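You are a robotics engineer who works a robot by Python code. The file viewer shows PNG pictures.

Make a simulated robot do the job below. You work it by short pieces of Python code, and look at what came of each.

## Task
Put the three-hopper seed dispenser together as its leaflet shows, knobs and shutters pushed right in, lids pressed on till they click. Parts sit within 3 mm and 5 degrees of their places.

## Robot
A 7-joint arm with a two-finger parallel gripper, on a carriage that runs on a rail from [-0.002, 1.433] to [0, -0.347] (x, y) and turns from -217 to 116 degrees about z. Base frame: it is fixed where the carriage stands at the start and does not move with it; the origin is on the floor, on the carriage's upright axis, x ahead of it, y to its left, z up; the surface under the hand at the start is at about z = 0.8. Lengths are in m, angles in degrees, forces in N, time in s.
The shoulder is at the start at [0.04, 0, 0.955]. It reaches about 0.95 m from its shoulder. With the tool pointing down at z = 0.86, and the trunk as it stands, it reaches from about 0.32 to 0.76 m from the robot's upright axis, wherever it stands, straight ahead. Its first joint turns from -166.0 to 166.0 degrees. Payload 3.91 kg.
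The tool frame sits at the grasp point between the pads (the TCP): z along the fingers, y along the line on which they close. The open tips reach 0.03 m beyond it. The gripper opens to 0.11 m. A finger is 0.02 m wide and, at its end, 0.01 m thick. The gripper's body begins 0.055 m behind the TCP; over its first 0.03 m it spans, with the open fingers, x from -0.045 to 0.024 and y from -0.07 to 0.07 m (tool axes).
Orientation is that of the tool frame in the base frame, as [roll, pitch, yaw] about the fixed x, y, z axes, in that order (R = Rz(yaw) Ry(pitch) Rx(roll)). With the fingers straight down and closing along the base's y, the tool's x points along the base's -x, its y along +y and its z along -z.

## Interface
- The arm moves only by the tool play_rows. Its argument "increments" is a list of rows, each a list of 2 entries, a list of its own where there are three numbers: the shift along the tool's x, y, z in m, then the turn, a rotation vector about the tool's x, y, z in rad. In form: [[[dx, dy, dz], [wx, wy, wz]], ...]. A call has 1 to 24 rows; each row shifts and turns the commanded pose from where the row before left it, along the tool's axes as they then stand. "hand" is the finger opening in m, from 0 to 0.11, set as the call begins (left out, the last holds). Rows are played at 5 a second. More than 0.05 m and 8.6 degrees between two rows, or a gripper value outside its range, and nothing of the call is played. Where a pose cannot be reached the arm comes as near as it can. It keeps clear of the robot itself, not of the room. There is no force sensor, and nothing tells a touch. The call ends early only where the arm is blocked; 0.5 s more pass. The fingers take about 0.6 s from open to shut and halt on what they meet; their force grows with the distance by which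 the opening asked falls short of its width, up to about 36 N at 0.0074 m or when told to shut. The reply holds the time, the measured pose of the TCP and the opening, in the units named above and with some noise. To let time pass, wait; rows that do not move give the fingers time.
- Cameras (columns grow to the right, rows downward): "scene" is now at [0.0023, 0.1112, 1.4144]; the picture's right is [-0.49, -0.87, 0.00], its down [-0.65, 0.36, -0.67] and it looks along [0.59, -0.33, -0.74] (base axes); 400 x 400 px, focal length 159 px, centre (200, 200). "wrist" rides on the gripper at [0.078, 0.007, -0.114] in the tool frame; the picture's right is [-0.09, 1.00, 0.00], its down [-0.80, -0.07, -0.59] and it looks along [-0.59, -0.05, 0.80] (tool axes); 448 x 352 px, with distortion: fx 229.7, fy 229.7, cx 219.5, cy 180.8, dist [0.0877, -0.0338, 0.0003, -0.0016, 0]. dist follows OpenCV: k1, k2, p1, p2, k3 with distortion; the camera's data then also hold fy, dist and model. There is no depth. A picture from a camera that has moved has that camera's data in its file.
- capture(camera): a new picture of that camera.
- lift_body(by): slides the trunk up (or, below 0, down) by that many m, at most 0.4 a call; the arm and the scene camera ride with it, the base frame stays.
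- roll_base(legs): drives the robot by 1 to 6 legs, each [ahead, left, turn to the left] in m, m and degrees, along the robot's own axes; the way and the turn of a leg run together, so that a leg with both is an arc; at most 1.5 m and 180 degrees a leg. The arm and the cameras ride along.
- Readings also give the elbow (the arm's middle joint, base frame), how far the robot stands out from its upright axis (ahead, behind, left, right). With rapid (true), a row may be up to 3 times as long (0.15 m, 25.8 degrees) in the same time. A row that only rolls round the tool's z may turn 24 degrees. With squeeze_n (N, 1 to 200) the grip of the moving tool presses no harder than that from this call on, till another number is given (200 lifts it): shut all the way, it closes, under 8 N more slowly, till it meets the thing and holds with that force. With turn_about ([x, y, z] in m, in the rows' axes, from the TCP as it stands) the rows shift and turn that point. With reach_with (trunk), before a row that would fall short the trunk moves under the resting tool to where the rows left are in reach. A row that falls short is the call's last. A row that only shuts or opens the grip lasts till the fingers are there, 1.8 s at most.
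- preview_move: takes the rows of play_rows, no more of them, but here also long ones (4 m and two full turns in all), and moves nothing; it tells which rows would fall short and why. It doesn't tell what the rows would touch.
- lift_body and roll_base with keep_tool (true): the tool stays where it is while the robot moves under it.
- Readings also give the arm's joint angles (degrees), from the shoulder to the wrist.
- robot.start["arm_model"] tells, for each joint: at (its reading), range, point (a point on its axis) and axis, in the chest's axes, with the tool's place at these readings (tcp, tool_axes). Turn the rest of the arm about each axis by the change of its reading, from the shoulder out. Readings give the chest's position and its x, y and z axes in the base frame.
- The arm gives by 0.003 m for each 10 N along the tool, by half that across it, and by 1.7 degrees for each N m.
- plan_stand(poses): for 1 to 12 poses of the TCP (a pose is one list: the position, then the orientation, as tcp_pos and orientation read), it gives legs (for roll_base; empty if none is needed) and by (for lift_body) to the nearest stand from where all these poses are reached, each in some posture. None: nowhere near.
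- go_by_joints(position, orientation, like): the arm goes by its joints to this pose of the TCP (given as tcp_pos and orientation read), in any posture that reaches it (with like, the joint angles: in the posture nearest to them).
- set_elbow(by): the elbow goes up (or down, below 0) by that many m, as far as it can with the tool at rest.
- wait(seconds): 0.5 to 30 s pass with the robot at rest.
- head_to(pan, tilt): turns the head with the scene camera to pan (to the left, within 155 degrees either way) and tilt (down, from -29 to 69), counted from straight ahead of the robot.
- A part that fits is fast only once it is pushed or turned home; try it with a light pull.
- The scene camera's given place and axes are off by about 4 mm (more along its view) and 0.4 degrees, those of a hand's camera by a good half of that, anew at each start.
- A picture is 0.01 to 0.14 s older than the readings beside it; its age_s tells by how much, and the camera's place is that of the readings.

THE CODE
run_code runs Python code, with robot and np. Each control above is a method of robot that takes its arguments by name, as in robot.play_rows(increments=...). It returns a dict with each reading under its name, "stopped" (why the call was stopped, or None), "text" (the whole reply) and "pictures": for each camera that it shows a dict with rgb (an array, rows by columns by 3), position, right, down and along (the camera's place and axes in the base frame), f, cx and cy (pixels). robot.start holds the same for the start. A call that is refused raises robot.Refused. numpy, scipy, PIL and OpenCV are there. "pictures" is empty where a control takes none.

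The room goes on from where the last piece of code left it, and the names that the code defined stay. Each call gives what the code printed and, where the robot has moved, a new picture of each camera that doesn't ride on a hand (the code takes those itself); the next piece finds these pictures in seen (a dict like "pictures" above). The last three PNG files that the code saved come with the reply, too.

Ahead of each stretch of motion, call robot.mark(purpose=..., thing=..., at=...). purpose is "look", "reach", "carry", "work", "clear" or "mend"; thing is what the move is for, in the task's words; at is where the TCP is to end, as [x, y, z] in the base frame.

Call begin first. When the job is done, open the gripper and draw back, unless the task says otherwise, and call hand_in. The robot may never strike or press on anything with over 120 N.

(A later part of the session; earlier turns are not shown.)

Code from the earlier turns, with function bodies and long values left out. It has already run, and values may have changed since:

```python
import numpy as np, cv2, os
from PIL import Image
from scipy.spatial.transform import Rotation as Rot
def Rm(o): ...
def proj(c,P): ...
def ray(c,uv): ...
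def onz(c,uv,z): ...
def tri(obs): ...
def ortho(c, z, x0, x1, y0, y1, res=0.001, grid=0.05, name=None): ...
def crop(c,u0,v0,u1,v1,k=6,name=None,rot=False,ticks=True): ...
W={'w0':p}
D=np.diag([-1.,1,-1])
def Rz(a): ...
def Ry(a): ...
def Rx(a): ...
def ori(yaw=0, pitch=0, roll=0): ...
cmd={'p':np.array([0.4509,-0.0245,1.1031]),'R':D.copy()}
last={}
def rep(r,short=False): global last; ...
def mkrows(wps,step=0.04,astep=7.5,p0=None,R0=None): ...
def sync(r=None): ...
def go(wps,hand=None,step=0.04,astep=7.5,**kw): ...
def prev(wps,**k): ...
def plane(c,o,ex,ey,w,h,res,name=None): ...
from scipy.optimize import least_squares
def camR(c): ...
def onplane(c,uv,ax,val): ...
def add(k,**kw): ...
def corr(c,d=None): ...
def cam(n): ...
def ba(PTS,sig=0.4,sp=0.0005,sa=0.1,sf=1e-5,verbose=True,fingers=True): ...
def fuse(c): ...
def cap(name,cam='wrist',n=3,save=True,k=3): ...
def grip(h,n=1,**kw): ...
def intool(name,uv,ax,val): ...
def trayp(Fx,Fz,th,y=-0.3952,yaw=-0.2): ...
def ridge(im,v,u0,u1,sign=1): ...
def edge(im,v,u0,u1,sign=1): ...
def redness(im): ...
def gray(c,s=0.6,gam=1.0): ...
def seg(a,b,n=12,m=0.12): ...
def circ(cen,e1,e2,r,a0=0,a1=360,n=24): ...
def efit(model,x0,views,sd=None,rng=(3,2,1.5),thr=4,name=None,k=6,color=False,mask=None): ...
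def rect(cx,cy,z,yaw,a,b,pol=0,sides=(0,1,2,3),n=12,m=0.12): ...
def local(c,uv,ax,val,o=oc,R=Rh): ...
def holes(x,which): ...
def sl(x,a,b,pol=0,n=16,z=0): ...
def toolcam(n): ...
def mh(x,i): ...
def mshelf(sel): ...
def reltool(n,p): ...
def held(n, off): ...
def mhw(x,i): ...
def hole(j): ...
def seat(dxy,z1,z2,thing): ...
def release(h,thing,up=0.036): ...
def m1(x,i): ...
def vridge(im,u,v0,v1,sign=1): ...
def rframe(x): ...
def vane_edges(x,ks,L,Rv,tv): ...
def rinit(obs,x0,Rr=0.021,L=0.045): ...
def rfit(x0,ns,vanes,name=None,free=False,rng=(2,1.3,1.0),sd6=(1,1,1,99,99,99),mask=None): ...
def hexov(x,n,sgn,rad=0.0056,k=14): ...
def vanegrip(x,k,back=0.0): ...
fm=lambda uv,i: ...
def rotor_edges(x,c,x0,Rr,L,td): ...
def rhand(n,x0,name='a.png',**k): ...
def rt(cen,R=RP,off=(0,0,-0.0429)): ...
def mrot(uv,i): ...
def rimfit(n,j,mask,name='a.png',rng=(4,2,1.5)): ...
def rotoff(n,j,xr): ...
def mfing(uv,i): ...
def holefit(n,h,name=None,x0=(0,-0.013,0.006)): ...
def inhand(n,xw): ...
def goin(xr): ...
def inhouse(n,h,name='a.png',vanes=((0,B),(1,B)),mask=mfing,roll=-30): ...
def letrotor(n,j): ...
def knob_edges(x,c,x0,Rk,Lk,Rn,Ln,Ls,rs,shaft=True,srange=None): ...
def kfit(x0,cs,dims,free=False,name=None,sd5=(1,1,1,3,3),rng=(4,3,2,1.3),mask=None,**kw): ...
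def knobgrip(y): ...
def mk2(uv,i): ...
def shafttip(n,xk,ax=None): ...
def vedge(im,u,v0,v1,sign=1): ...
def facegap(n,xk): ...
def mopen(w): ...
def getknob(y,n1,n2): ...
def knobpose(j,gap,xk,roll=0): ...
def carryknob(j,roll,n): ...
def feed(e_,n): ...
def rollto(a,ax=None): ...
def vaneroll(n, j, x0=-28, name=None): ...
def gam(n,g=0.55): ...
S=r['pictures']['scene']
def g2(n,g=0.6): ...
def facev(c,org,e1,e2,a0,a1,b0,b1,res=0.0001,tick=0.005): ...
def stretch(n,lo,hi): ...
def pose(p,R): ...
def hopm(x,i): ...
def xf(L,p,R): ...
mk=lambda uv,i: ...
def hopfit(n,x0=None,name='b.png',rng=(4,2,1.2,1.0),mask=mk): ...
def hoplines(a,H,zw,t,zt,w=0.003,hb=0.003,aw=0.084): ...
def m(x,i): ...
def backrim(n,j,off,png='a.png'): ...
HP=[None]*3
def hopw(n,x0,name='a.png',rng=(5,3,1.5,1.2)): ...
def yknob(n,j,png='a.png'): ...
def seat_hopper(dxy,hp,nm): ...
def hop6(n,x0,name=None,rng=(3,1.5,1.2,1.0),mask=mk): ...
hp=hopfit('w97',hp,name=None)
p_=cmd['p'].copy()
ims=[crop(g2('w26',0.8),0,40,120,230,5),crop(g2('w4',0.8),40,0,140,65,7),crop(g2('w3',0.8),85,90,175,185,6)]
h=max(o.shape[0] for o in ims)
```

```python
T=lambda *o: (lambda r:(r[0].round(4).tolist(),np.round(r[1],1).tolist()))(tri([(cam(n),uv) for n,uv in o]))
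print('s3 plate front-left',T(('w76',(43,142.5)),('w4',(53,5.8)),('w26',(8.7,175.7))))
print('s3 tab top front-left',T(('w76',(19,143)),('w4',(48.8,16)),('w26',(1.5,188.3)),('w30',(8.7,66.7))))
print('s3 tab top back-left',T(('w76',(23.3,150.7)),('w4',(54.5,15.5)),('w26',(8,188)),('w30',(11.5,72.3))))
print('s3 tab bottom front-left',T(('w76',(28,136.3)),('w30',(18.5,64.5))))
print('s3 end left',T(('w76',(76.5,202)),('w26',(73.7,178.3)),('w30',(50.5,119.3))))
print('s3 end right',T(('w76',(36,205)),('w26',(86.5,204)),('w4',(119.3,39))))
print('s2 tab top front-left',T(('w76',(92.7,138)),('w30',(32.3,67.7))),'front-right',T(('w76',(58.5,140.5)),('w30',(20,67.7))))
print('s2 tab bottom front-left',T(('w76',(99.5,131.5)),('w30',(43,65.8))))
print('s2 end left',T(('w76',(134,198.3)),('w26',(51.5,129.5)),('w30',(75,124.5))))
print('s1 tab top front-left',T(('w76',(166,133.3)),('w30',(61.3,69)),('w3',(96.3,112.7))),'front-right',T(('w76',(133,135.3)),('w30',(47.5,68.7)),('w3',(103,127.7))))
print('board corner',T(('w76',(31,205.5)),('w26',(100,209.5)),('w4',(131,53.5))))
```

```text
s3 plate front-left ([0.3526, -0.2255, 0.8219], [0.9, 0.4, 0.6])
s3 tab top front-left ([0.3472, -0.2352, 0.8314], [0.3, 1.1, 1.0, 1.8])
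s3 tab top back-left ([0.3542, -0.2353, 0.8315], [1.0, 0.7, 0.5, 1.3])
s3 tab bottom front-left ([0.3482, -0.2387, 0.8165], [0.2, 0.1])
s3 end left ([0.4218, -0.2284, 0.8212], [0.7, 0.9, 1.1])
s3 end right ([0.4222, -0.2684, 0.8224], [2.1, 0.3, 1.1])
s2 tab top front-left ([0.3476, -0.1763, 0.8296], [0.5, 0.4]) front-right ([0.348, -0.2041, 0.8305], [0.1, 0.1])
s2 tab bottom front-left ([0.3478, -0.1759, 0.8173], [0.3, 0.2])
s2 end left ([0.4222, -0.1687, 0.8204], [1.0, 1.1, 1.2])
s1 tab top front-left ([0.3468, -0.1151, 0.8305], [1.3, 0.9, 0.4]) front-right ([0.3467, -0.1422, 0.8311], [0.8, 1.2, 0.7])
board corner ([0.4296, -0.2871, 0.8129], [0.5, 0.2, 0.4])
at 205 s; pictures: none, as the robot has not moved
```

```python
# shutter frame: origin = middle of plate's top front edge; x toward the leading end
def shl(d,view):
    Lp,Wp,Wt,t0,t1,zt,zb,th=d; w=Wp/2; k=Wt/2; L=[]
    S=lambda a,b,n=12,m=0.1:(*seg(a,b,n,m),0)
    if 'r' in view: L+=[S((0.01,-w,0),(Lp-0.004,-w,0),16)]
    if 'l' in view: L+=[S((0.01,w,0),(Lp-0.004,w,0),16)]
    if 'L' in view: L+=[S((0.002,w,-th),(Lp-0.004,w,-th),16)]
    if 'e' in view: L+=[S((Lp,-w+0.004,0),(Lp,w-0.004,0),14)]
    if 'E' in view: L+=[S((Lp,-w+0.004,-th),(Lp,w-0.004,-th),14)]
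    if 'f' in view: L+=[S((t0,-k,zt),(t0,k,zt),10)]
    if 'F' in view: L+=[S((t0,-k,zb),(t0,k,zb),10)]
    if 'b' in view: L+=[S((t1,-k,zt),(t1,k,zt),10)]
    if 'B' in view: L+=[S((t1,-k,0),(t1,k,0),10)]
    if 'v' in view: L+=[S((t0,k,zb),(t0,k,zt),5,0.2)]
    if 'V' in view: L+=[S((t0,-k,zb),(t0,-k,zt),5,0.2)]
    if 's' in view: L+=[S((t0,k,zt),(t1,k,zt),3,0.3)]
    if 'S' in view: L+=[S((t0,-k,zt),(t1,-k,zt),3,0.3)]
    if 'p' in view: L+=[S((0,k,0),(0,w,0),3,0.3),S((0,-k,0),(0,-w,0),3,0.3)]
    if 'P' in view: L+=[S((0,k,-th),(0,w,-th),3,0.4)]
    return L
VW=[('w76',{0:'fFvVP',1:'rlefFvVsP',2:'rlefvsP'}),('w4',{2:'rEfbBsSp'}),('w3',{0:'rlfbBsSp'}),('w26',{1:'rl',2:'rlbB'}),('w30',{2:'refFs',1:'efFs'}),('w65',{0:'rlefFvVP'})]
def m(x,i):
    L=[]; off=x[18+3*i:21+3*i]
    for j,v in VW[i][1].items(): L+=xf(shl(x[10:18],v),np.array([x[3*j],x[3*j+1],x[9]])+off,Rz(x[3*j+2]))
    return L
x0=[0.3526,-0.1287,0,0.3526,-0.1895,0,0.3526,-0.249,0,0.8212,0.0695,0.047,0.028,-0.0053,0.0016,0.0098,-0.004,0.003]+[0]*18
x=efit(m,x0,[cam(n) for n,_ in VW],sd=[1,1,3]*3+[0.003]*9+[0.0007]*18,rng=(2.5,1.5,1.2),color=True,name='a.png',k=6,mask=mk)
SH=[np.array([x[3*j],x[3*j+1],x[9]]) for j in range(3)]; SY=[x[3*j+2] for j in range(3)]; SD=x[10:18].copy()
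tc=toolcam('w95'); tc['rgb']=gam('w95',0.6)
ims=[facev(tc,[0,s*0.0548,0],[1,0,0],[0,0,1],-0.02,0.02,-0.035,0.02,res=0.0001) for s in(1,-1)]
Image.fromarray(np.concatenate(ims,1)).save('b.png')
```

```text
fit [0.3519, -0.1285, 0.1933, 0.3518, -0.1886, 0.076, 0.352, -0.2484, 0.0106, 0.822, 0.0697, 0.0467, 0.0273, -0.0055, 0.0019, 0.0104, -0.0027, -0.0006, 0.0002, 0.0004, 0.0009, -0.0001, -0.0, -0.0001, -0.0001, -0.0004, 0.0002, -0.0, -0.001, 0.0002, 0.0013, 0.0002, -0.0023, -0.0003, 0.0002, -0.0004] n 539 med px 0.11
at 205 s; pictures: a.png, b.png
```

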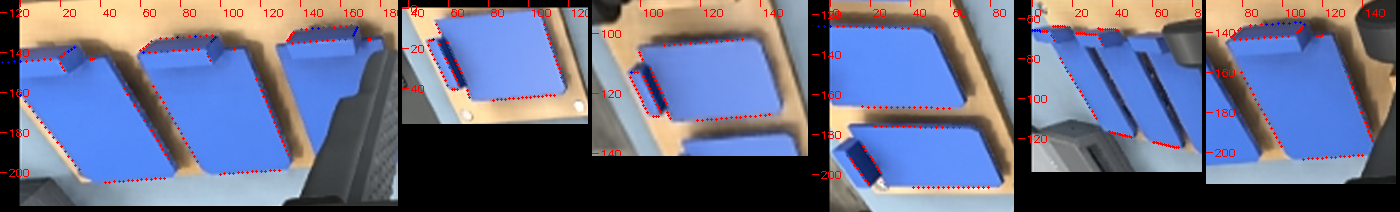

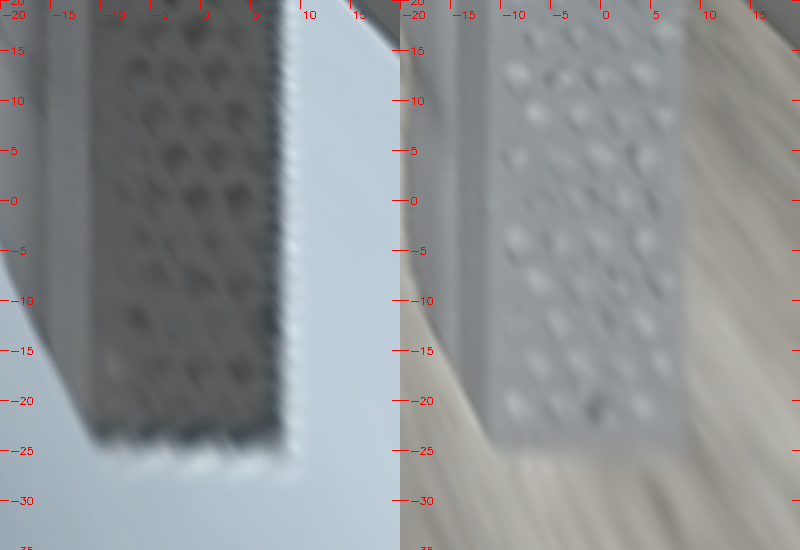

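```python
TH=35
nv=np.array([np.sin(np.radians(TH)),0,-np.cos(np.radians(TH))]); ev=np.array([np.cos(np.radians(TH)),0,np.sin(np.radians(TH))])
RP=ori(0,TH); print(RP[:,2])
SH=[np.array([0.352,y,0.8215]) for y in(-0.1285,-0.1886,-0.2484)]
GOFF=-0.028*nv-0.0015*ev   # TCP relative to shutter origin
print(SH[2]+GOFF)
def longrows(wps):
    p,R=cmd['p'].copy(),cmd['R'].copy(); rows=[]
    for q,Q in wps:
        q=np.array(q,float); Q=R if Q is None else Q
        rows.append([(R.T@(q-p)).tolist(),Rot.from_matrix(R.T@Q).as_rotvec().tolist()]); p,R=q,Q
    return rows
for dz in (0.25,0.30,0.35,0.39):
    u=np.array([0,0,dz]); w=[((0.58,-0.47,1.16),ori(0,10))]
    for j,hy in ((2,-0.516),(1,-0.41),(0,-0.308)):
        g=SH[j]+GOFF
        w+=[(g-0.04*nv+u,RP),(g+u,None),(g+[0,0,0.03]+u,None),(np.array([0.55,hy,1.01])+u,None),(np.array([0.626,hy,1.01])+u,None)]
    print(dz,robot.preview_move(increments=longrows(w))['text'])
```

```text
[ 0.57357644  0.         -0.81915204]
[ 0.33471113 -0.2484      0.84357589]
0.25 would fall short: row 2, 3, 4, 7, 8 (row 2: joint 4 at its end (1 is at the shoulder); short by 0.058 m and 5.0 degrees; another posture of the arm reaches the last pose; with reach_with the robot looks for a place from which the rows are in reach)
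0.3 would fall short: row 3 (row 3: joint 4 at its end (1 is at the shoulder); short by 0.038 m and 0.0 degrees; another posture of the arm reaches the last pose; with reach_with the robot looks for a place from which the rows are in reach)
0.35 every row is in reach
0.39 every row is in reach
at 205 s; pictures: scene
```

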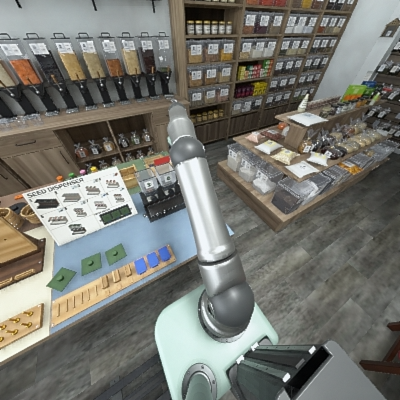

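```python
g=SH[2]+GOFF; hov=g-0.04*nv+[0,0,0.008]
robot.mark(purpose='reach',thing='shutter',at=g.tolist())
r=go([(hov+[0,0,0.38],RP)],hand=0.042,step=0.045)
if r['stopped'] is None and np.linalg.norm(np.array(r['tcp_pos'])-cmd['p'])<0.008:
    z0=r['chest position'][2]
    r=robot.lift_body(by=-0.38)
    print(r['text'])
    cmd['p']=cmd['p']+[0,0,r['chest position'][2]-z0]; rep(r)
    cap('w100')
```

```text
t=208.2 tcp [ 0.3125 -0.2488  1.2647] err mm [ 0.7 -0.4  0.4] err deg [-0.2 -0.   0.2] open 0.0425 stop None
   joints [-42.2, -33.9, -5.9, 134.3, -29.2, 53.5, 48.2] base [-0.0002, -0.3433, -0.2] chest z 1.1249
clock: 209.2
tcp_pos: [0.313, -0.2482, 1.2465]
orientation: [-179.9, 34.6, -179.7]
opening: 0.0425
joint angles: [-42.4, -33.8, -6.2, 134.2, -29.1, 53.6, 48.1]
elbow: [-0.0934, -0.4715, 1.4446]
out of reach, approached as far as the arm can: row 1 (row 1: the arm would meet the robot's body; short by 0.361 m and 0.0 degrees)
trunk travel left (down, up): [-0.551, 0.039]
robot x, y, heading: [-0.0002, -0.3433, -0.2]
stands out: [0.338, 0.209, 1.987, 0.213]
chest position: [0.0005, -0.3433, 1.1065]
chest axes: [[1.0, -0.0024, 0.0001], [0.0024, 1.0, 0.0], [-0.0001, 0.0, 1.0]]
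head pan, tilt: [-29.0, 47.7]
t=209.2 tcp [ 0.313  -0.2482  1.2465] err mm [1.2 0.2 0.6] err deg [-0.1  0.4  0.2] open 0.0425 stop None
   joints [-42.4, -33.8, -6.2, 134.2, -29.1, 53.6, 48.1] base [-0.0002, -0.3433, -0.2] chest z 1.1065
at 209 s; pictures: scene, w100.png
```

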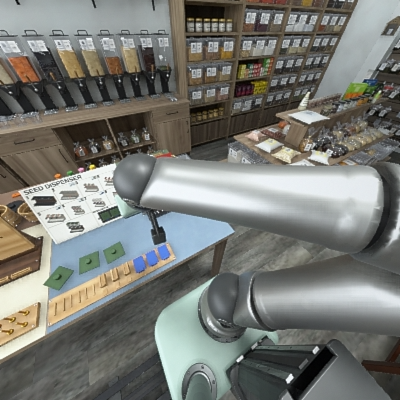

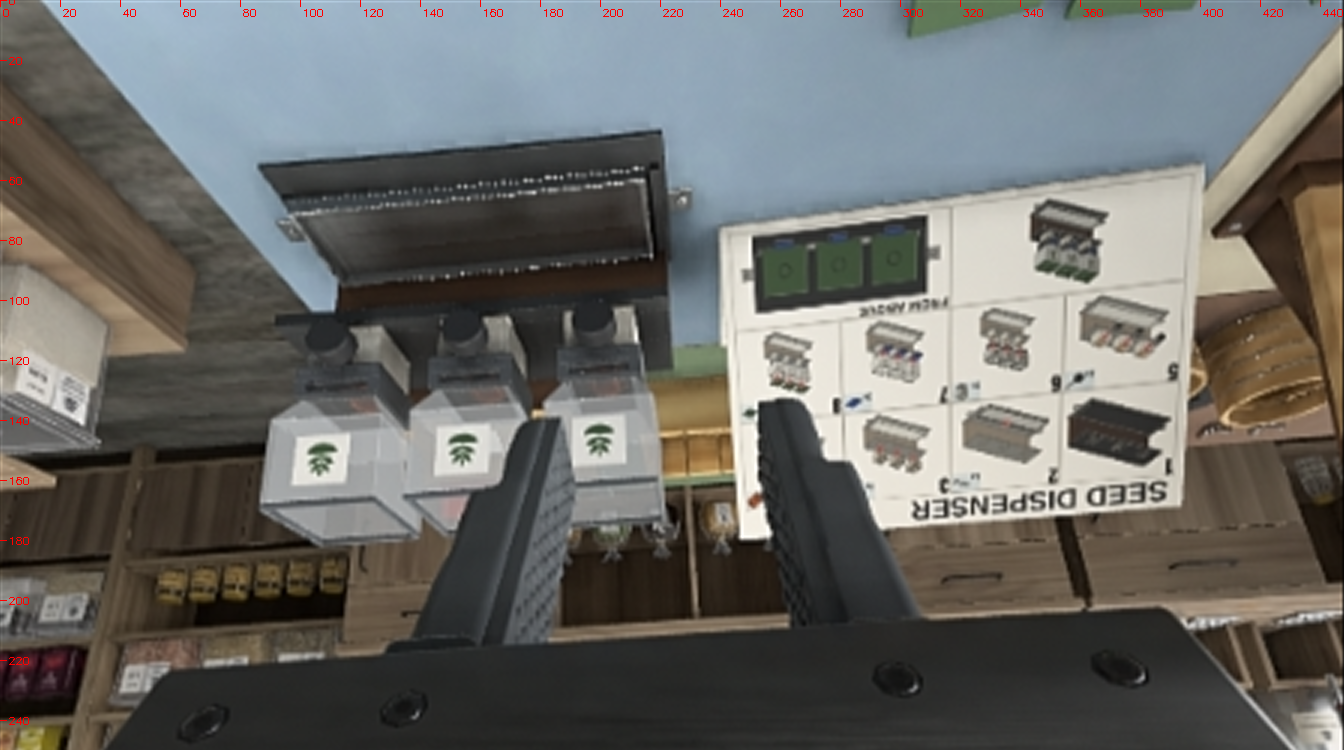

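```python
S0=robot.start['pictures']['scene']; S1=robot.capture(camera='scene')['pictures']['scene']
ims=[crop(S0,200,200,400,400,3),crop(S,200,200,400,400,3)]
Image.fromarray(np.concatenate(ims,1)).save('a.png')
print(S0['position'],S['position'])
print(robot.start['text'][:1500])
g=SH[2]+GOFF
P6=[pose(SH[j]+GOFF,RP) for j in range(3)]+[pose((0.626,hy,1.01),RP) for hy in(-0.308,-0.516)]
print(robot.plan_stand(poses=P6)['text'])
print(robot.plan_stand(poses=[P6[2],P6[4]])['text'])
print(robot.plan_stand(poses=[P6[0],P6[3]])['text'])
```

```text
[0.0023 0.1112 1.4144] [ 0.003  -0.1399  1.5843]
clock: 0.0
tcp_pos: [0.4509, -0.0245, 1.1031]
orientation: [-180.0, 0.0, -180.0]
opening: 0.1098
joint angles: [-2.7, 1.9, -6.4, 98.3, 0.2, 79.8, -3.7]
elbow: [0.0914, -0.0026, 1.3378]
trunk travel left (down, up): [-0.4, 0.19]
robot x, y, heading: [0.0009, -0.0024, 0.3]
stands out: [0.495, 0.209, 1.643, 0.557]
chest position: [0.0007, -0.0003, 0.955]
chest axes: [[1.0, 0.0, 0.0], [0.0, 1.0, 0.0], [0.0, 0.0, 1.0]]
head pan, tilt: [-29.0, 47.7]
legs: [[0.0, 0.0, -30.0]]
by: -0.3
legs: [[0.0, 0.0, -30.0]]
by: -0.3
legs: []
by: 0.0
at 209 s; pictures: scene, a.png
```

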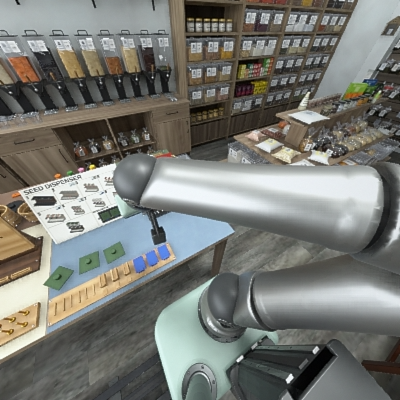

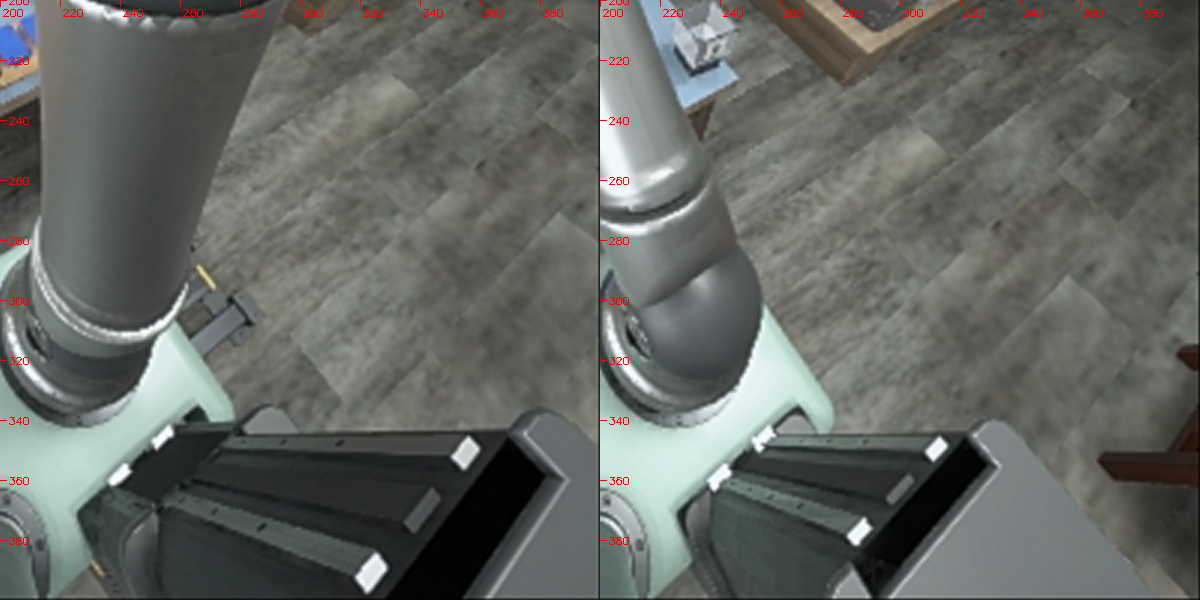

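```python
A=dict(S0); B=dict(S); B['position']=np.array(S['position'])-[0.0005,-0.2521+0.0003,0]
for a,b in [((354.5,351),(312.5,349.7)),((323,391),(286.5,377.5)),((379,338),(331,341)),((388,360),(332.5,355.5))]:
    print(tri([(A,a),(B,b)]))
AM=robot.start['arm_model']; q0=np.array(AM['at']); PT=np.array(AM['point']); AX=np.array(AM['axis']); RG=np.array(AM['range'])
def fk(q):
    R=np.eye(3); t=np.zeros(3); pts=[]
    for i in range(7):
        pts.append(R@PT[i]+t)
        Ri=Rot.from_rotvec(AX[i]/np.linalg.norm(AX[i])*np.radians(q[i]-q0[i])).as_matrix()
        t=t+R@(PT[i]-Ri@PT[i]); R=R@Ri
    return R@np.array(AM['tcp'])+t, R@np.array(AM['tool_axes']).T, np.array(pts)
p,R,pts=fk(last['joint angles']); print(p+last['chest position'],last['tcp_pos'],pts[3]+last['chest position'],last['elbow'])
print(onz(S1,[(200,385),(160,320),(158,335),(255,305),(277,340)],1.1065-0.16)-[0,-0.3433,0])
```

```text
(array([-0.1649903 , -0.16670584,  0.95504216]), [0.7354256363525113, 0.4758183355553235])
(array([-0.16590502, -0.05754904,  0.95596704]), [0.6392121564002385, 0.3935908312066082])
(array([-0.1745414 , -0.22388288,  0.96977608]), [1.392876636771487, 0.9209030363129833])
(array([-0.18889184, -0.18703031,  0.99128179]), [0.5214815434543951, 0.3043070518630325])
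[ 0.31312268 -0.24764335  1.24593019] [0.313, -0.2482, 1.2465] [-0.08978283 -0.467765    1.44321361] [-0.0934, -0.4715, 1.4446]
[[-0.06410052  0.14836603  0.9465    ]
 [ 0.11348514  0.19268809  0.9465    ]
 [ 0.08218318  0.21002493  0.9465    ]
 [-0.00135721 -0.0944335   0.9465    ]
 [-0.09853694 -0.09092558  0.9465    ]]
at 209 s; pictures: none, as the robot has not moved
```

```python
q=q0.copy(); q[3]=147; print('min dist',np.linalg.norm(fk(q)[2][5]-PT[1]))
def ik(p,R,qi,j3=None):
    def f(q):
        a,b,_=fk(q); r=[*((a-p)*10),*Rot.from_matrix(b@R.T).as_rotvec()]
        r+= [(q[2]-j3)*0.02] if j3 is not None else list((q-qi)*1e-5)
        return np.array(r)
    s=least_squares(f,np.clip(qi,RG[:,0]+0.1,RG[:,1]-0.1),bounds=(RG[:,0],RG[:,1]),max_nfev=60)
    return s.x,np.linalg.norm(s.fun[:6])
def clear(q,cz):
    _,_,pts=fk(q); top=1.186+(cz-0.955)/2-cz
    P=np.concatenate([np.linspace(pts[1],pts[3],20)[4:],np.linspace(pts[3],pts[5],20)])
    lo=np.array([-0.21,-0.06,-1]); hi=np.array([-0.08,0.06,top])
    dm=np.linalg.norm(P-np.clip(P,lo,hi),axis=1).min()
    pole=np.linspace([-0.065,0.15,-0.16],[-0.02,0.12,0.46],25)
    return dm,np.linalg.norm(P[:,None]-pole[None],axis=2).min()
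print('now',clear(np.array(last['joint angles']),1.1065))
for hd in (0,-30,-45):
  for cz in (0.78,0.75):
    for nm,p in (('s3',SH[2]+GOFF),('s3hov',SH[2]+GOFF-0.04*nv),('s1',SH[0]+GOFF),('insR',np.array([0.626,-0.516,1.01]))):
        pc=Rz(-hd)@(p-[0,-0.3433,cz]); Rc=Rz(-hd)@RP; out=[]
        qi=np.array(last['joint angles']); qi[0]+=hd
        for j3 in (-30,-10,10,30):
            qq,e=ik(pc,Rc,qi,j3)
            out.append('%s c%s'%(qq.round().astype(int).tolist(),np.round(clear(qq,cz),2).tolist()) if e<0.01 else '-')
        print(hd,cz,nm,' | '.join(out))
```

```text
min dist 0.2832752546860298
now (np.float64(0.05619582095154505), np.float64(0.16235398574019771))
0 0.78 s3 [-73, -33, -30, 143, -54, 52, 73] c[0.11, 0.19] | [-42, -28, -10, 143, -37, 39, 56] c[0.04, 0.17] | [-14, -28, 10, 143, -17, 33, 36] c[0.0, 0.12] | [17, -33, 30, 143, 15, 33, 4] c[0.0, 0.05]
0 0.78 s3hov [-86, -42, -30, 141, -55, 67, 78] c[0.12, 0.21] | [-48, -33, -10, 141, -36, 49, 57] c[0.05, 0.17] | [-15, -33, 10, 141, -13, 41, 33] c[0.0, 0.12] | [23, -42, 30, 141, 23, 43, -6] c[0.0, 0.03]
0 0.78 s1 [-86, -16, -30, 133, -50, 50, 86] c[0.12, 0.17] | [-62, -14, -10, 133, -43, 45, 79] c[0.1, 0.15] | [-39, -14, 10, 133, -36, 42, 73] c[0.08, 0.12] | [-15, -16, 30, 133, -27, 38, 64] c[0.05, 0.09]
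0 0.78 insR [-2, 17, -30, 73, 26, 60, -31] c[0.15, 0.18] | [13, 16, -10, 73, 18, 59, -26] c[0.15, 0.19] | [28, 16, 10, 73, 9, 58, -22] c[0.15, 0.19] | [42, 17, 30, 73, 0, 57, -16] c[0.15, 0.19]
0 0.75 s3 [-77, -36, -30, 139, -52, 58, 71] c[0.11, 0.2] | [-43, -29, -10, 139, -34, 44, 53] c[0.04, 0.17] | [-13, -29, 10, 139, -13, 38, 31] c[0.0, 0.12] | [20, -36, 30, 139, 18, 39, -1] c[0.0, 0.04]
0 0.75 s3hov [-92, -45, -30, 136, -55, 75, 78] c[0.13, 0.21] | [-49, -34, -10, 136, -34, 54, 54] c[0.06, 0.17] | [-14, -34, 10, 136, -11, 46, 30] c[0.0, 0.11] | [28, -45, 30, 136, 27, 50, -10] c[0.02, 0.01]
0 0.75 s1 [-88, -18, -30, 130, -48, 56, 82] c[0.12, 0.18] | [-63, -16, -10, 130, -40, 50, 75] c[0.1, 0.15] | [-38, -16, 10, 130, -33, 46, 68] c[0.07, 0.12] | [-13, -18, 30, 130, -22, 42, 57] c[0.04, 0.09]
0 0.75 insR [-1, 18, -30, 67, 26, 65, -30] c[0.15, 0.19] | [13, 17, -10, 67, 17, 64, -25] c[0.15, 0.19] | [27, 17, 10, 67, 9, 63, -20] c[0.15, 0.19] | [41, 18, 30, 67, 0, 62, -15] c[0.15, 0.19]
-30 0.78 s3 [-105, -30, -30, 141, -53, 50, 75] c[0.13, 0.17] | [-76, -25, -10, 141, -39, 40, 61] c[0.11, 0.14] | [-49, -25, 10, 141, -22, 34, 44] c[0.05, 0.11] | [-20, -30, 30, 141, 5, 32, 17] c[0.0, 0.07]
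-30 0.78 s3hov [-116, -38, -30, 139, -54, 64, 79] c[0.14, 0.16] | [-81, -30, -10, 139, -37, 49, 61] c[0.11, 0.13] | [-50, -30, 10, 139, -18, 41, 41] c[0.05, 0.1] | [-16, -38, 30, 139, 14, 41, 8] c[0.0, 0.05]
-30 0.78 s1 [-116, -12, -30, 131, -48, 49, 85] c[0.13, 0.11] | [-93, -11, -10, 131, -43, 46, 80] c[0.12, 0.09] | [-71, -11, 10, 131, -38, 43, 76] c[0.11, 0.08] | [-48, -12, 30, 131, -31, 40, 69] c[0.08, 0.06]
-30 0.78 insR [-34, 17, -30, 74, 25, 60, -29] c[0.15, 0.17] | [-20, 16, -10, 74, 16, 58, -24] c[0.15, 0.17] | [-5, 16, 10, 74, 8, 57, -19] c[0.15, 0.18] | [10, 17, 30, 74, -1, 57, -13] c[0.15, 0.18]
-30 0.75 s3 [-108, -32, -30, 138, -52, 57, 73] c[0.14, 0.17] | [-77, -27, -10, 138, -36, 45, 57] c[0.11, 0.14] | [-48, -27, 10, 138, -18, 39, 39] c[0.04, 0.11] | [-17, -32, 30, 138, 9, 37, 11] c[0.0, 0.06]
-30 0.75 s3hov [-120, -40, -30, 135, -53, 71, 78] c[0.15, 0.16] | [-82, -31, -10, 135, -35, 54, 58] c[0.11, 0.13] | [-49, -31, 10, 135, -16, 46, 37] c[0.04, 0.1] | [-12, -40, 30, 135, 17, 46, 3] c[0.0, 0.04]
-30 0.75 s1 [-118, -15, -30, 127, -47, 54, 82] c[0.13, 0.11] | [-94, -13, -10, 127, -40, 50, 76] c[0.12, 0.09] | [-70, -13, 10, 127, -34, 47, 70] c[0.1, 0.08] | [-47, -15, 30, 127, -26, 44, 63] c[0.07, 0.06]
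-30 0.75 insR [-33, 18, -30, 68, 24, 65, -27] c[0.15, 0.17] | [-19, 17, -10, 68, 16, 63, -22] c[0.15, 0.17] | [-5, 17, 10, 68, 7, 62, -18] c[0.15, 0.18] | [9, 18, 30, 68, -2, 62, -13] c[0.15, 0.18]
-45 0.78 s3 [-119, -27, -30, 140, -53, 49, 75] c[0.14, 0.13] | [-91, -23, -10, 140, -39, 39, 62] c[0.12, 0.11] | [-65, -23, 10, 140, -24, 34, 47] c[0.08, 0.09] | [-37, -27, 30, 140, 1, 31, 23] c[0.01, 0.06]
-45 0.78 s3hov [-129, -35, -30, 138, -53, 62, 78] c[0.15, 0.12] | [-97, -28, -10, 138, -38, 48, 62] c[0.12, 0.1] | [-67, -28, 10, 138, -20, 41, 43] c[0.08, 0.08] | [-34, -35, 30, 138, 9, 39, 14] c[0.0, 0.04]
-45 0.78 s1 [-131, -10, -30, 129, -47, 48, 84] c[0.13, 0.07] | [-108, -9, -10, 129, -43, 45, 80] c[0.12, 0.06] | [-86, -9, 10, 129, -38, 43, 76] c[0.11, 0.05] | [-64, -10, 30, 129, -33, 40, 71] c[0.09, 0.04]
-45 0.78 insR [-50, 18, -30, 73, 24, 60, -28] c[0.14, 0.16] | [-36, 16, -10, 73, 15, 58, -22] c[0.15, 0.17] | [-21, 16, 10, 73, 7, 57, -17] c[0.15, 0.17] | [-7, 18, 30, 73, -2, 57, -12] c[0.15, 0.18]
-45 0.75 s3 [-122, -30, -30, 136, -51, 55, 72] c[0.14, 0.13] | [-92, -25, -10, 136, -36, 44, 58] c[0.12, 0.11] | [-64, -25, 10, 136, -20, 39, 42] c[0.07, 0.08] | [-34, -30, 30, 136, 5, 37, 17] c[0.0, 0.05]
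-45 0.75 s3hov [-133, -37, -30, 134, -52, 68, 76] c[0.15, 0.12] | [-97, -30, -10, 134, -36, 53, 59] c[0.13, 0.1] | [-66, -30, 10, 134, -17, 46, 40] c[0.07, 0.08] | [-30, -37, 30, 134, 12, 45, 9] c[0.0, 0.04]
-45 0.75 s1 [-132, -13, -30, 126, -46, 53, 81] c[0.13, 0.08] | [-109, -11, -10, 126, -40, 50, 76] c[0.12, 0.06] | [-86, -11, 10, 126, -35, 47, 71] c[0.1, 0.05] | [-62, -13, 30, 126, -28, 44, 65] c[0.08, 0.03]
-45 0.75 insR [-49, 19, -30, 67, 24, 65, -26] c[0.14, 0.16] | [-35, 17, -10, 67, 15, 63, -21] c[0.15, 0.17] | [-21, 17, 10, 67, 6, 62, -16] c[0.15, 0.17] | [-8, 19, 30, 67, -3, 62, -11] c[0.15, 0.18]
at 209 s; pictures: none, as the robot has not moved
```

```python
robot.mark(purpose='reach',thing='shutter',at=(SH[2]+GOFF).tolist())
r=robot.roll_base(legs=[[0,0,-30]],keep_tool=True); rep(r); print(r['elbow'],clear(np.array(r['joint angles']),r['chest position'][2]))
if r['stopped'] is None and abs(r['robot x, y, heading'][2]+30)<3 and np.linalg.norm(np.array(r['tcp_pos'])-cmd['p'])<0.01:
    z0=r['chest position'][2]
    r=robot.lift_body(by=-0.345)
    print(r['text'])
    cmd['p']=cmd['p']+[0,0,r['chest position'][2]-z0]; rep(r)
    cap('w101')
else: print(r['text'])
```

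```text
t=214.1 tcp [ 0.3131 -0.2463  1.2454] err mm [ 1.3  2.1 -0.5] err deg [-0.1  0.2  0.4] open 0.0425 stop None
   joints [-58.5, -30.9, 4.3, 132.7, -20.7, 49.7, 41.9] base [0.0036, -0.3425, -30.0] chest z 1.1066
[-0.1054, -0.438, 1.4507] (np.float64(0.07917196248272966), np.float64(0.10859082762399529))
clock: 218.8
tcp_pos: [0.3129, -0.2465, 0.9025]
orientation: [-179.9, 34.8, -179.5]
opening: 0.0425
joint angles: [-58.4, -30.8, 4.3, 132.6, -20.7, 49.8, 41.9]
elbow: [-0.1085, -0.4387, 1.1075]
trunk travel left (down, up): [-0.207, 0.383]
robot x, y, heading: [0.0036, -0.3425, -30.0]
stands out: [0.26, 1.094, 1.78, 0.244]
chest position: [0.001, -0.3432, 0.7617]
chest axes: [[0.8669, -0.4984, 0.0], [0.4984, 0.8669, 0.0], [0.0, 0.0, 1.0]]
head pan, tilt: [-29.0, 47.7]
t=218.8 tcp [ 0.3129 -0.2465  0.9025] err mm [1.1 1.9 1.5] err deg [-0.1  0.2  0.4] open 0.0425 stop None
   joints [-58.4, -30.8, 4.3, 132.6, -20.7, 49.8, 41.9] base [0.0036, -0.3425, -30.0] chest z 0.7617
at 219 s; pictures: scene, w101.png
```

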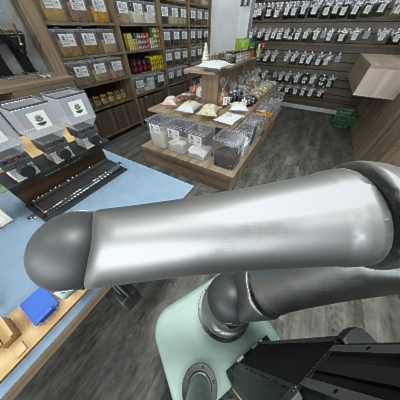

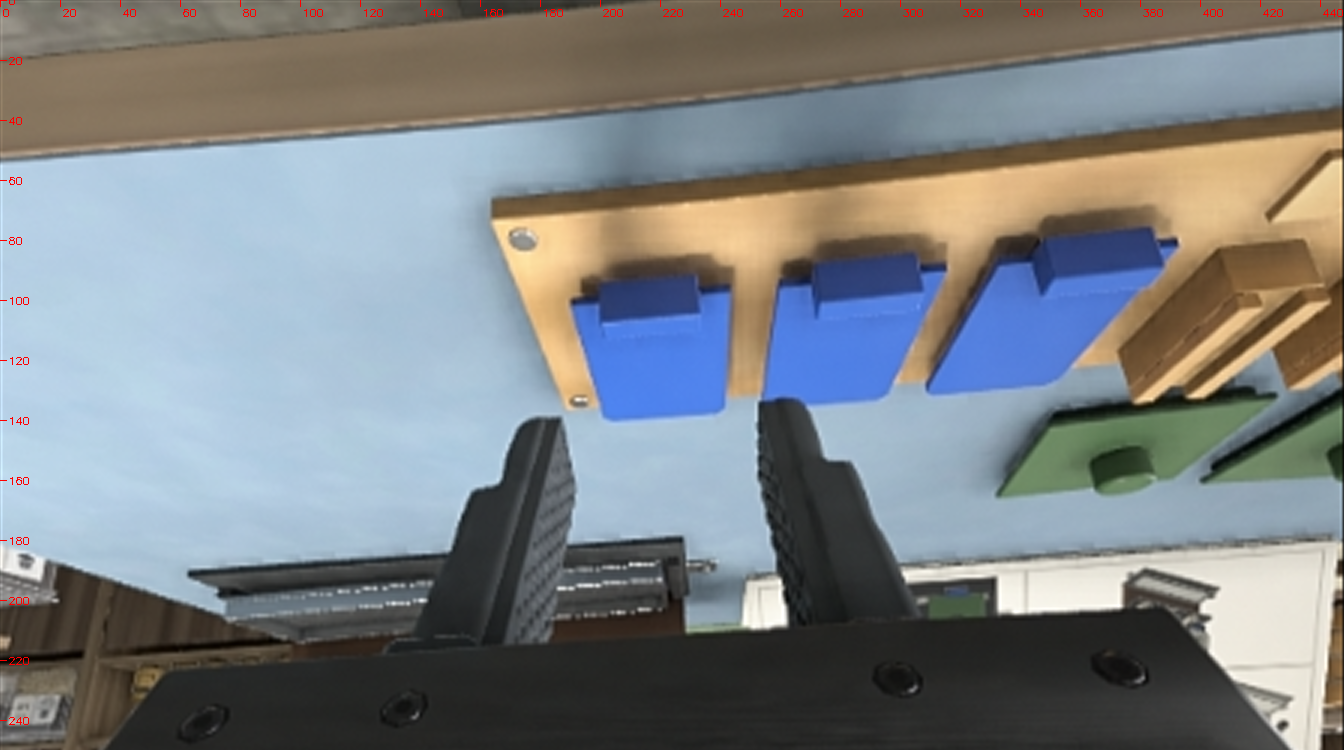

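```python
crop(g2('w101',0.8),180,75,330,150,9,'b.png')
def m(x,i):
    L=[]
    if i==0:
        for j,v in {2:'rlefFvVP',1:'rlfFvVP',0:'rlefFvVP'}.items(): L+=xf(shl(x[3:11],v),SH[j]+x[:3],Rz(x[11]))
    else:
        for j,v in {1:'rlefFvsP',2:'rlefvsP'}.items(): L+=xf(shl(x[3:11],v),SH[j]+x[12:15],Rz(0.1))
    return L
x=efit(m,[0,0,0,0.0697,0.0467,0.0273,-0.0055,0.0019,0.010,-0.003,0.002,0,0,0,0],[cam('w101'),cam('w76')],sd=[0.003]*3+[0.001,0.0005,0.001,0.001,0.001,0.002,0.002,0.002,1]+[0.0007]*3,rng=(3,1.5,1.2),color=True,name='a.png',k=6,mask=mk)
```

```text
fit [-0.0012, -0.0002, 0.0009, 0.0691, 0.0465, 0.0275, -0.0059, 0.0019, 0.0102, -0.0027, 0.0005, -0.0074, 0.0004, 0.0005, 0.0017] n 343 med px 0.1
at 219 s; pictures: b.png, a.png
```

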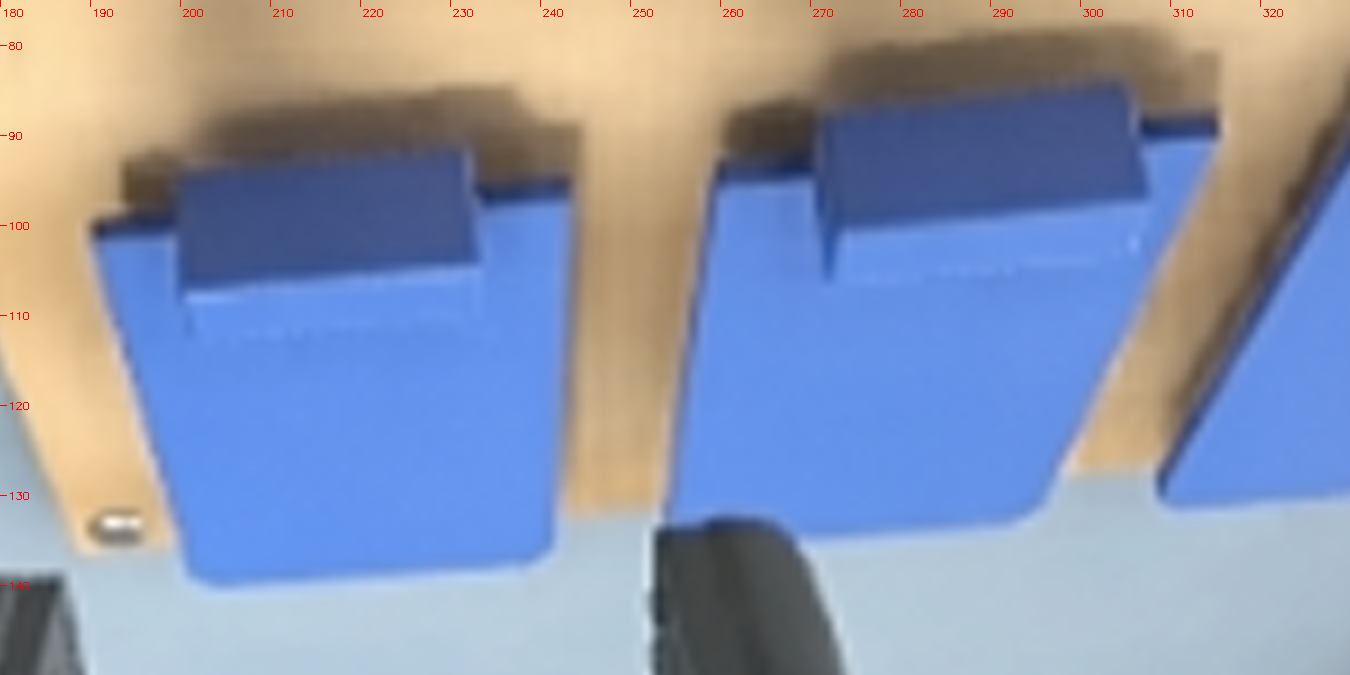

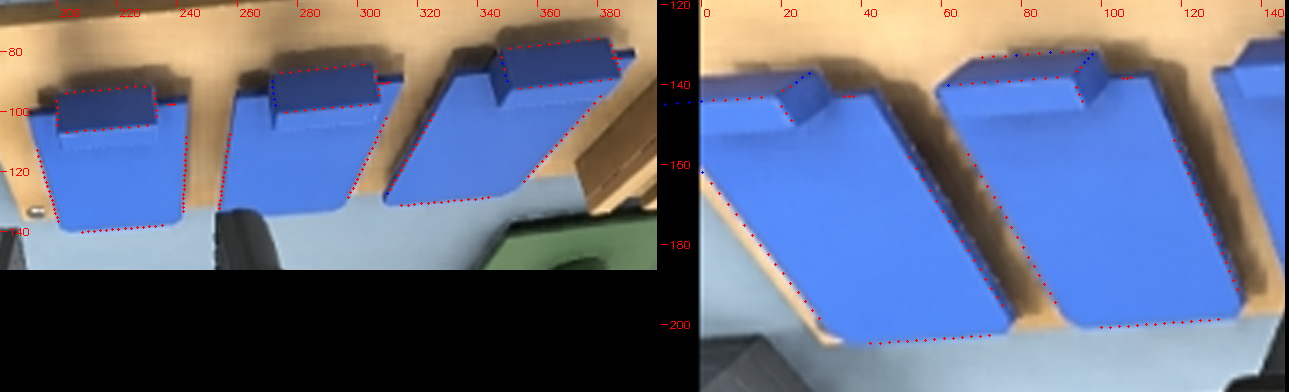

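```python
SH=[s+x[:3] for s in SH]; SD=np.array([0.0693,0.0465,0.0275,-0.0058,0.0019,0.0102,-0.0026,0.0025])
cmd['p']=W['w101']['tf'].copy(); cmd['R']=Rot.from_matrix([W['w101']['Rf'],cmd['R']]).mean().as_matrix()
g=SH[2]+GOFF
wps=[(g-0.025*nv,RP,0.025),(g-0.001*nv,None,0.012)]
t=robot.preview_move(increments=longrows([(w[0],w[1]) for w in wps]+[(g+[0,0,0.03],None),((0.44,-0.40,0.96),None),((0.545,-0.516,1.01),None),((0.626,-0.516,1.01),None)]))['text']; print(t)
def shfit(n,x0,view='rlefFvVP',name='a.png',rng=(4,2,1.5,1.2),mask=mk,sd=None,tool=True):
    # pose in the hand frame leaned by TH (so that axes are the base's when the hand is at RP)
    c=toolcam(n) if tool else cam(n)
    Rl=(RP@D.T).T if tool else np.eye(3)
    def m(x,i): return xf(xf(shl(SD,view),np.array(x[:3]),Rot.from_rotvec(np.radians(x[3:6])).as_matrix()),np.zeros(3),Rl)
    return efit(m,x0,[c],sd=[0.003]*3+[0.3,0.3,2] if sd is None else sd,rng=rng,color=True,name=name,k=10,mask=mask)
if 'every row' in t:
    r=go(wps); cap('w102')
    print('want',-GOFF); sp=shfit('w102',[*(-GOFF+0.001*nv),0,0,0],view='rlefFvV',mask=mopen(0.042))
```

```text
every row is in reach
t=220.1 tcp [ 0.3338 -0.2479  0.8453] err mm [ 0.9  0.7 -0. ] err deg [-0.2  0.2  0.5] open 0.0425 stop None
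   joints [-55.2, -25.9, 4.8, 139.0, -23.6, 38.3, 44.7] base [0.0036, -0.3425, -30.0] chest z 0.7618
want [ 0.01728887  0.         -0.02207589]
fit [0.0175, -0.0004, -0.0229, -0.0151, -0.0655, -0.4216] n 64 med px 0.13
at 220 s; pictures: scene, w102.png, a.png
```

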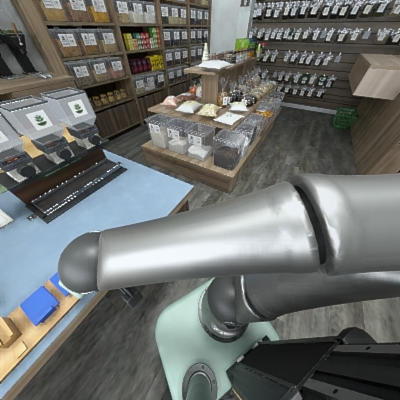

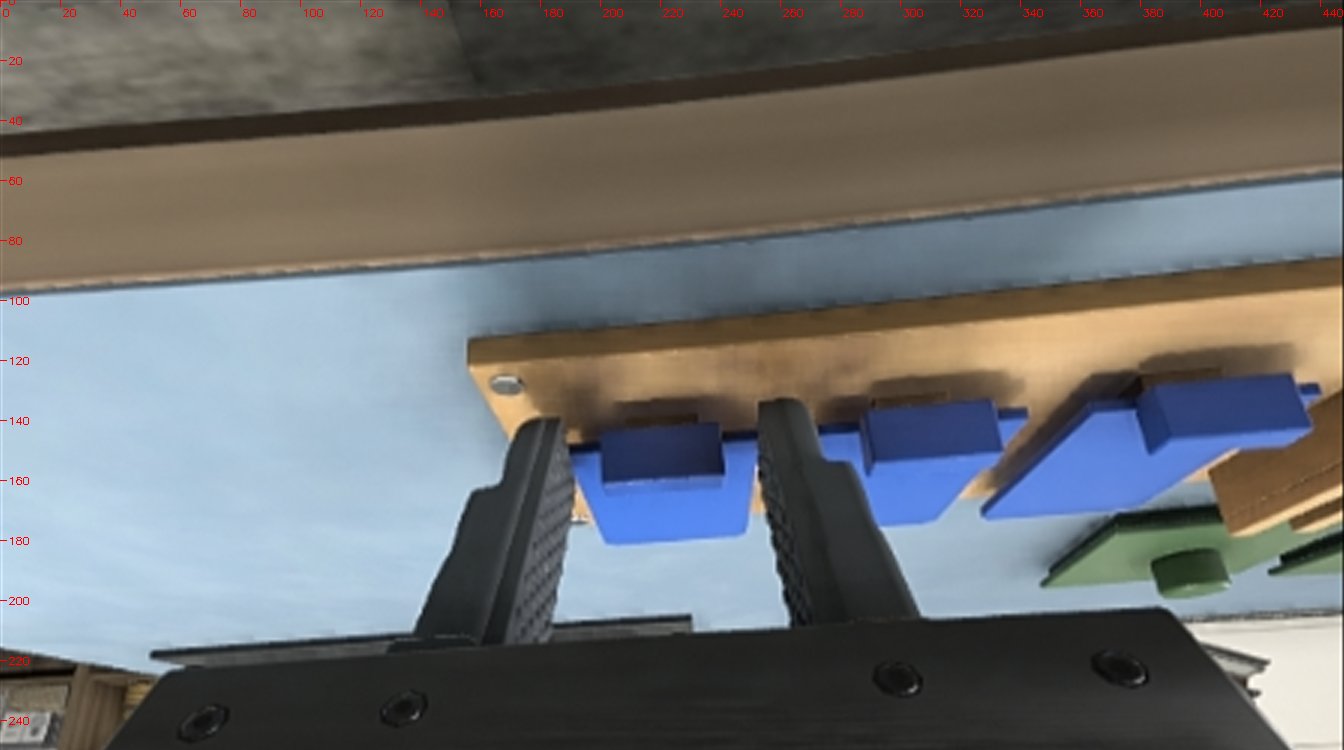

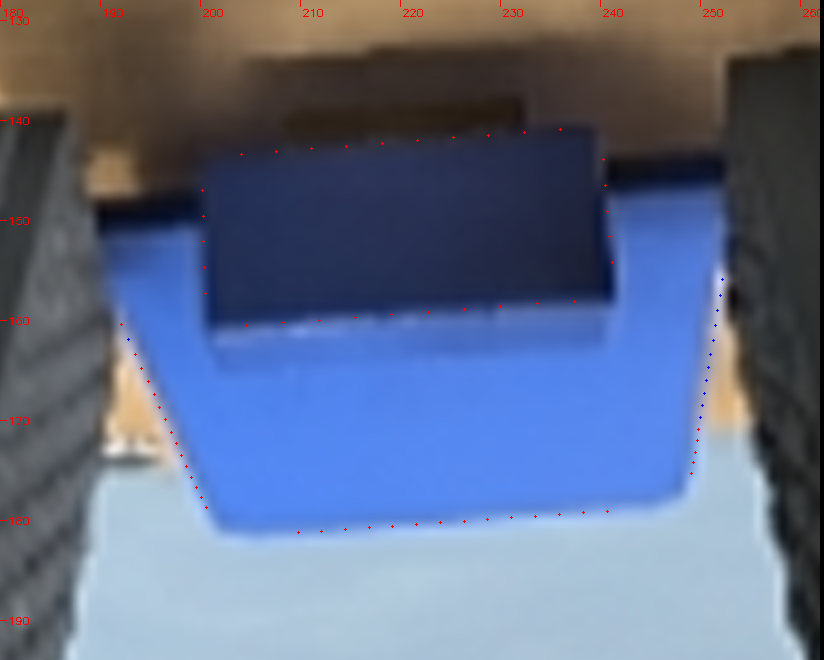

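```python
r=grip(0.0); cap('w103')
mcl=lambda uv,i:(abs(uv[:,0]-(222+(uv[:,1]-150)*0.08))<17)&(uv[:,1]<207)
sp2=shfit('w103',sp,view='efF',mask=mcl,sd=[0.0003,0.0001,0.002,1,3,0.1])
```

```text
t=220.6 tcp [ 0.3339 -0.248   0.8455] err mm [1.  0.6 0.2] err deg [-0.1  0.2  0.4] open 0.0269 stop None
fit [0.0174, -0.0004, -0.0233, -0.0399, 0.0111, -0.4213] n 32 med px 0.09
at 221 s; pictures: scene, w103.png, a.png
```

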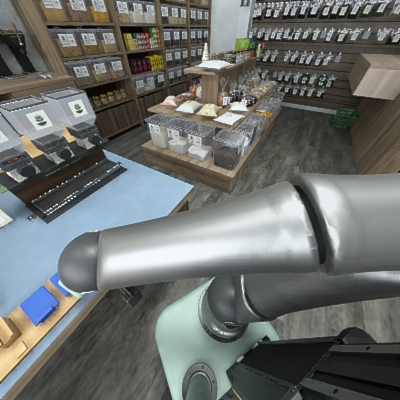

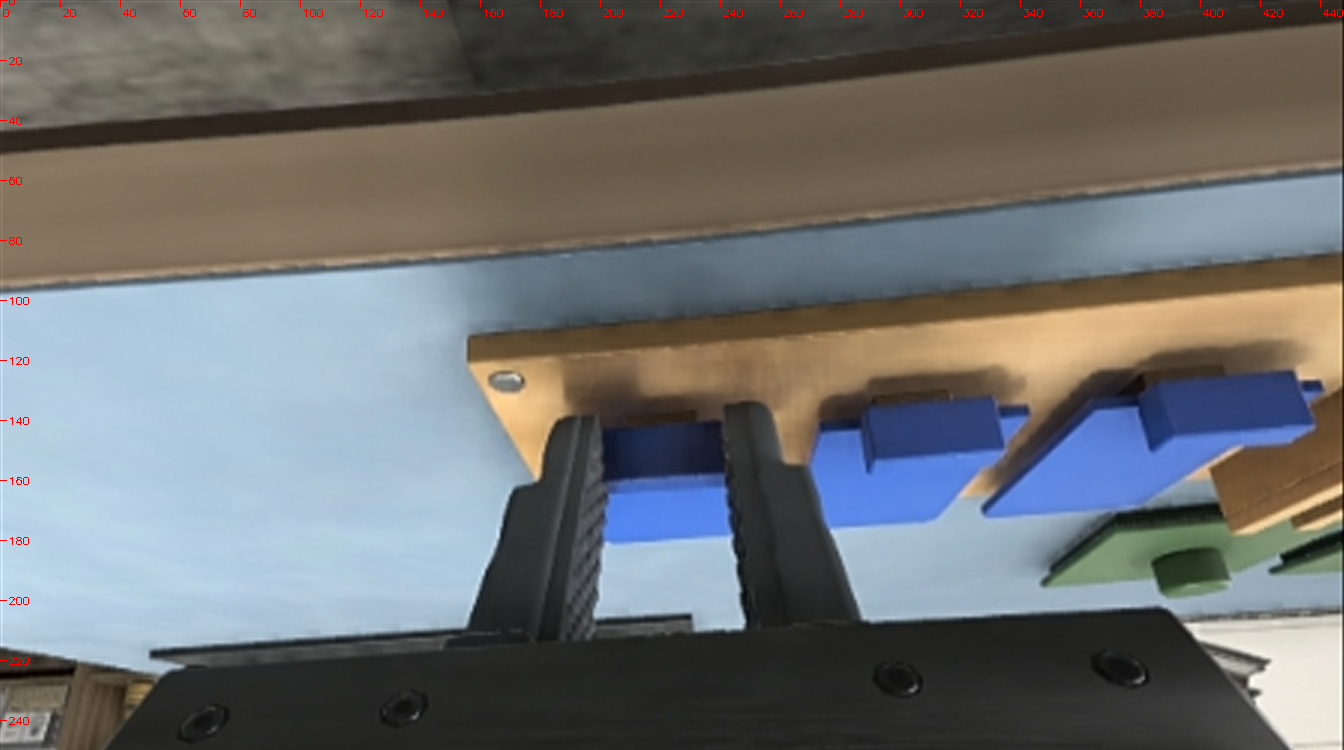

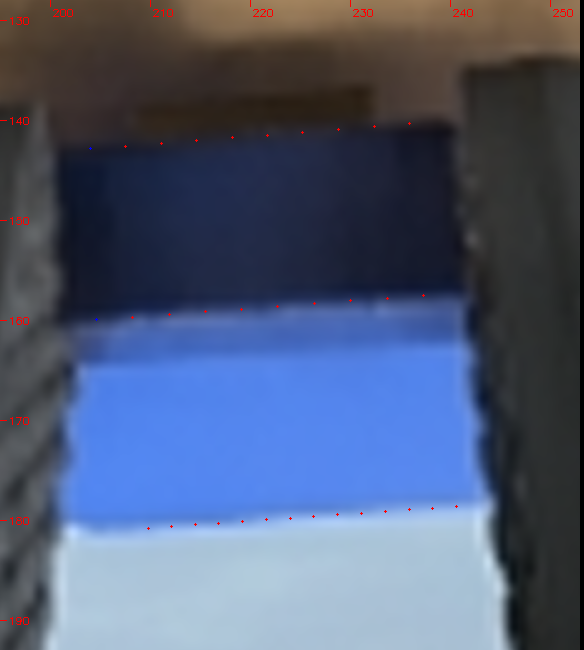

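```python
robot.mark(purpose='carry',thing='shutter',at=[0.545,-0.516,1.0125])
g=cmd['p'].copy()
wps=[(g+[0.002,0,0.03],None,0.02),((0.43,-0.41,0.97),ori(-0.4,TH)),((0.505,-0.508,1.012),ori(-0.6,TH)),((0.544,-0.5163,1.0125),None,0.025)]
r=go(wps); cap('w104')
sp3=shfit('w104',sp2,view='efF',mask=mcl,sd=[0.0003,0.0001,0.002,1,3,0.1],name=None)
crop(g2('w104',0.6),150,120,448,215,5,'a.png')
```

```text
t=223.9 tcp [ 0.5456 -0.5141  1.0123] err mm [ 1.6  2.2 -0.2] err deg [-0.2  0.2  0.1] open 0.0269 stop None
   joints [-64.0, 7.1, -61.3, 85.6, 23.1, 60.2, -30.9] base [0.0036, -0.3425, -30.0] chest z 0.7613
fit [0.0174, -0.0004, -0.0233, 0.2081, -0.1292, -0.423] n 31 med px 0.14
at 224 s; pictures: scene, w104.png, a.png
```

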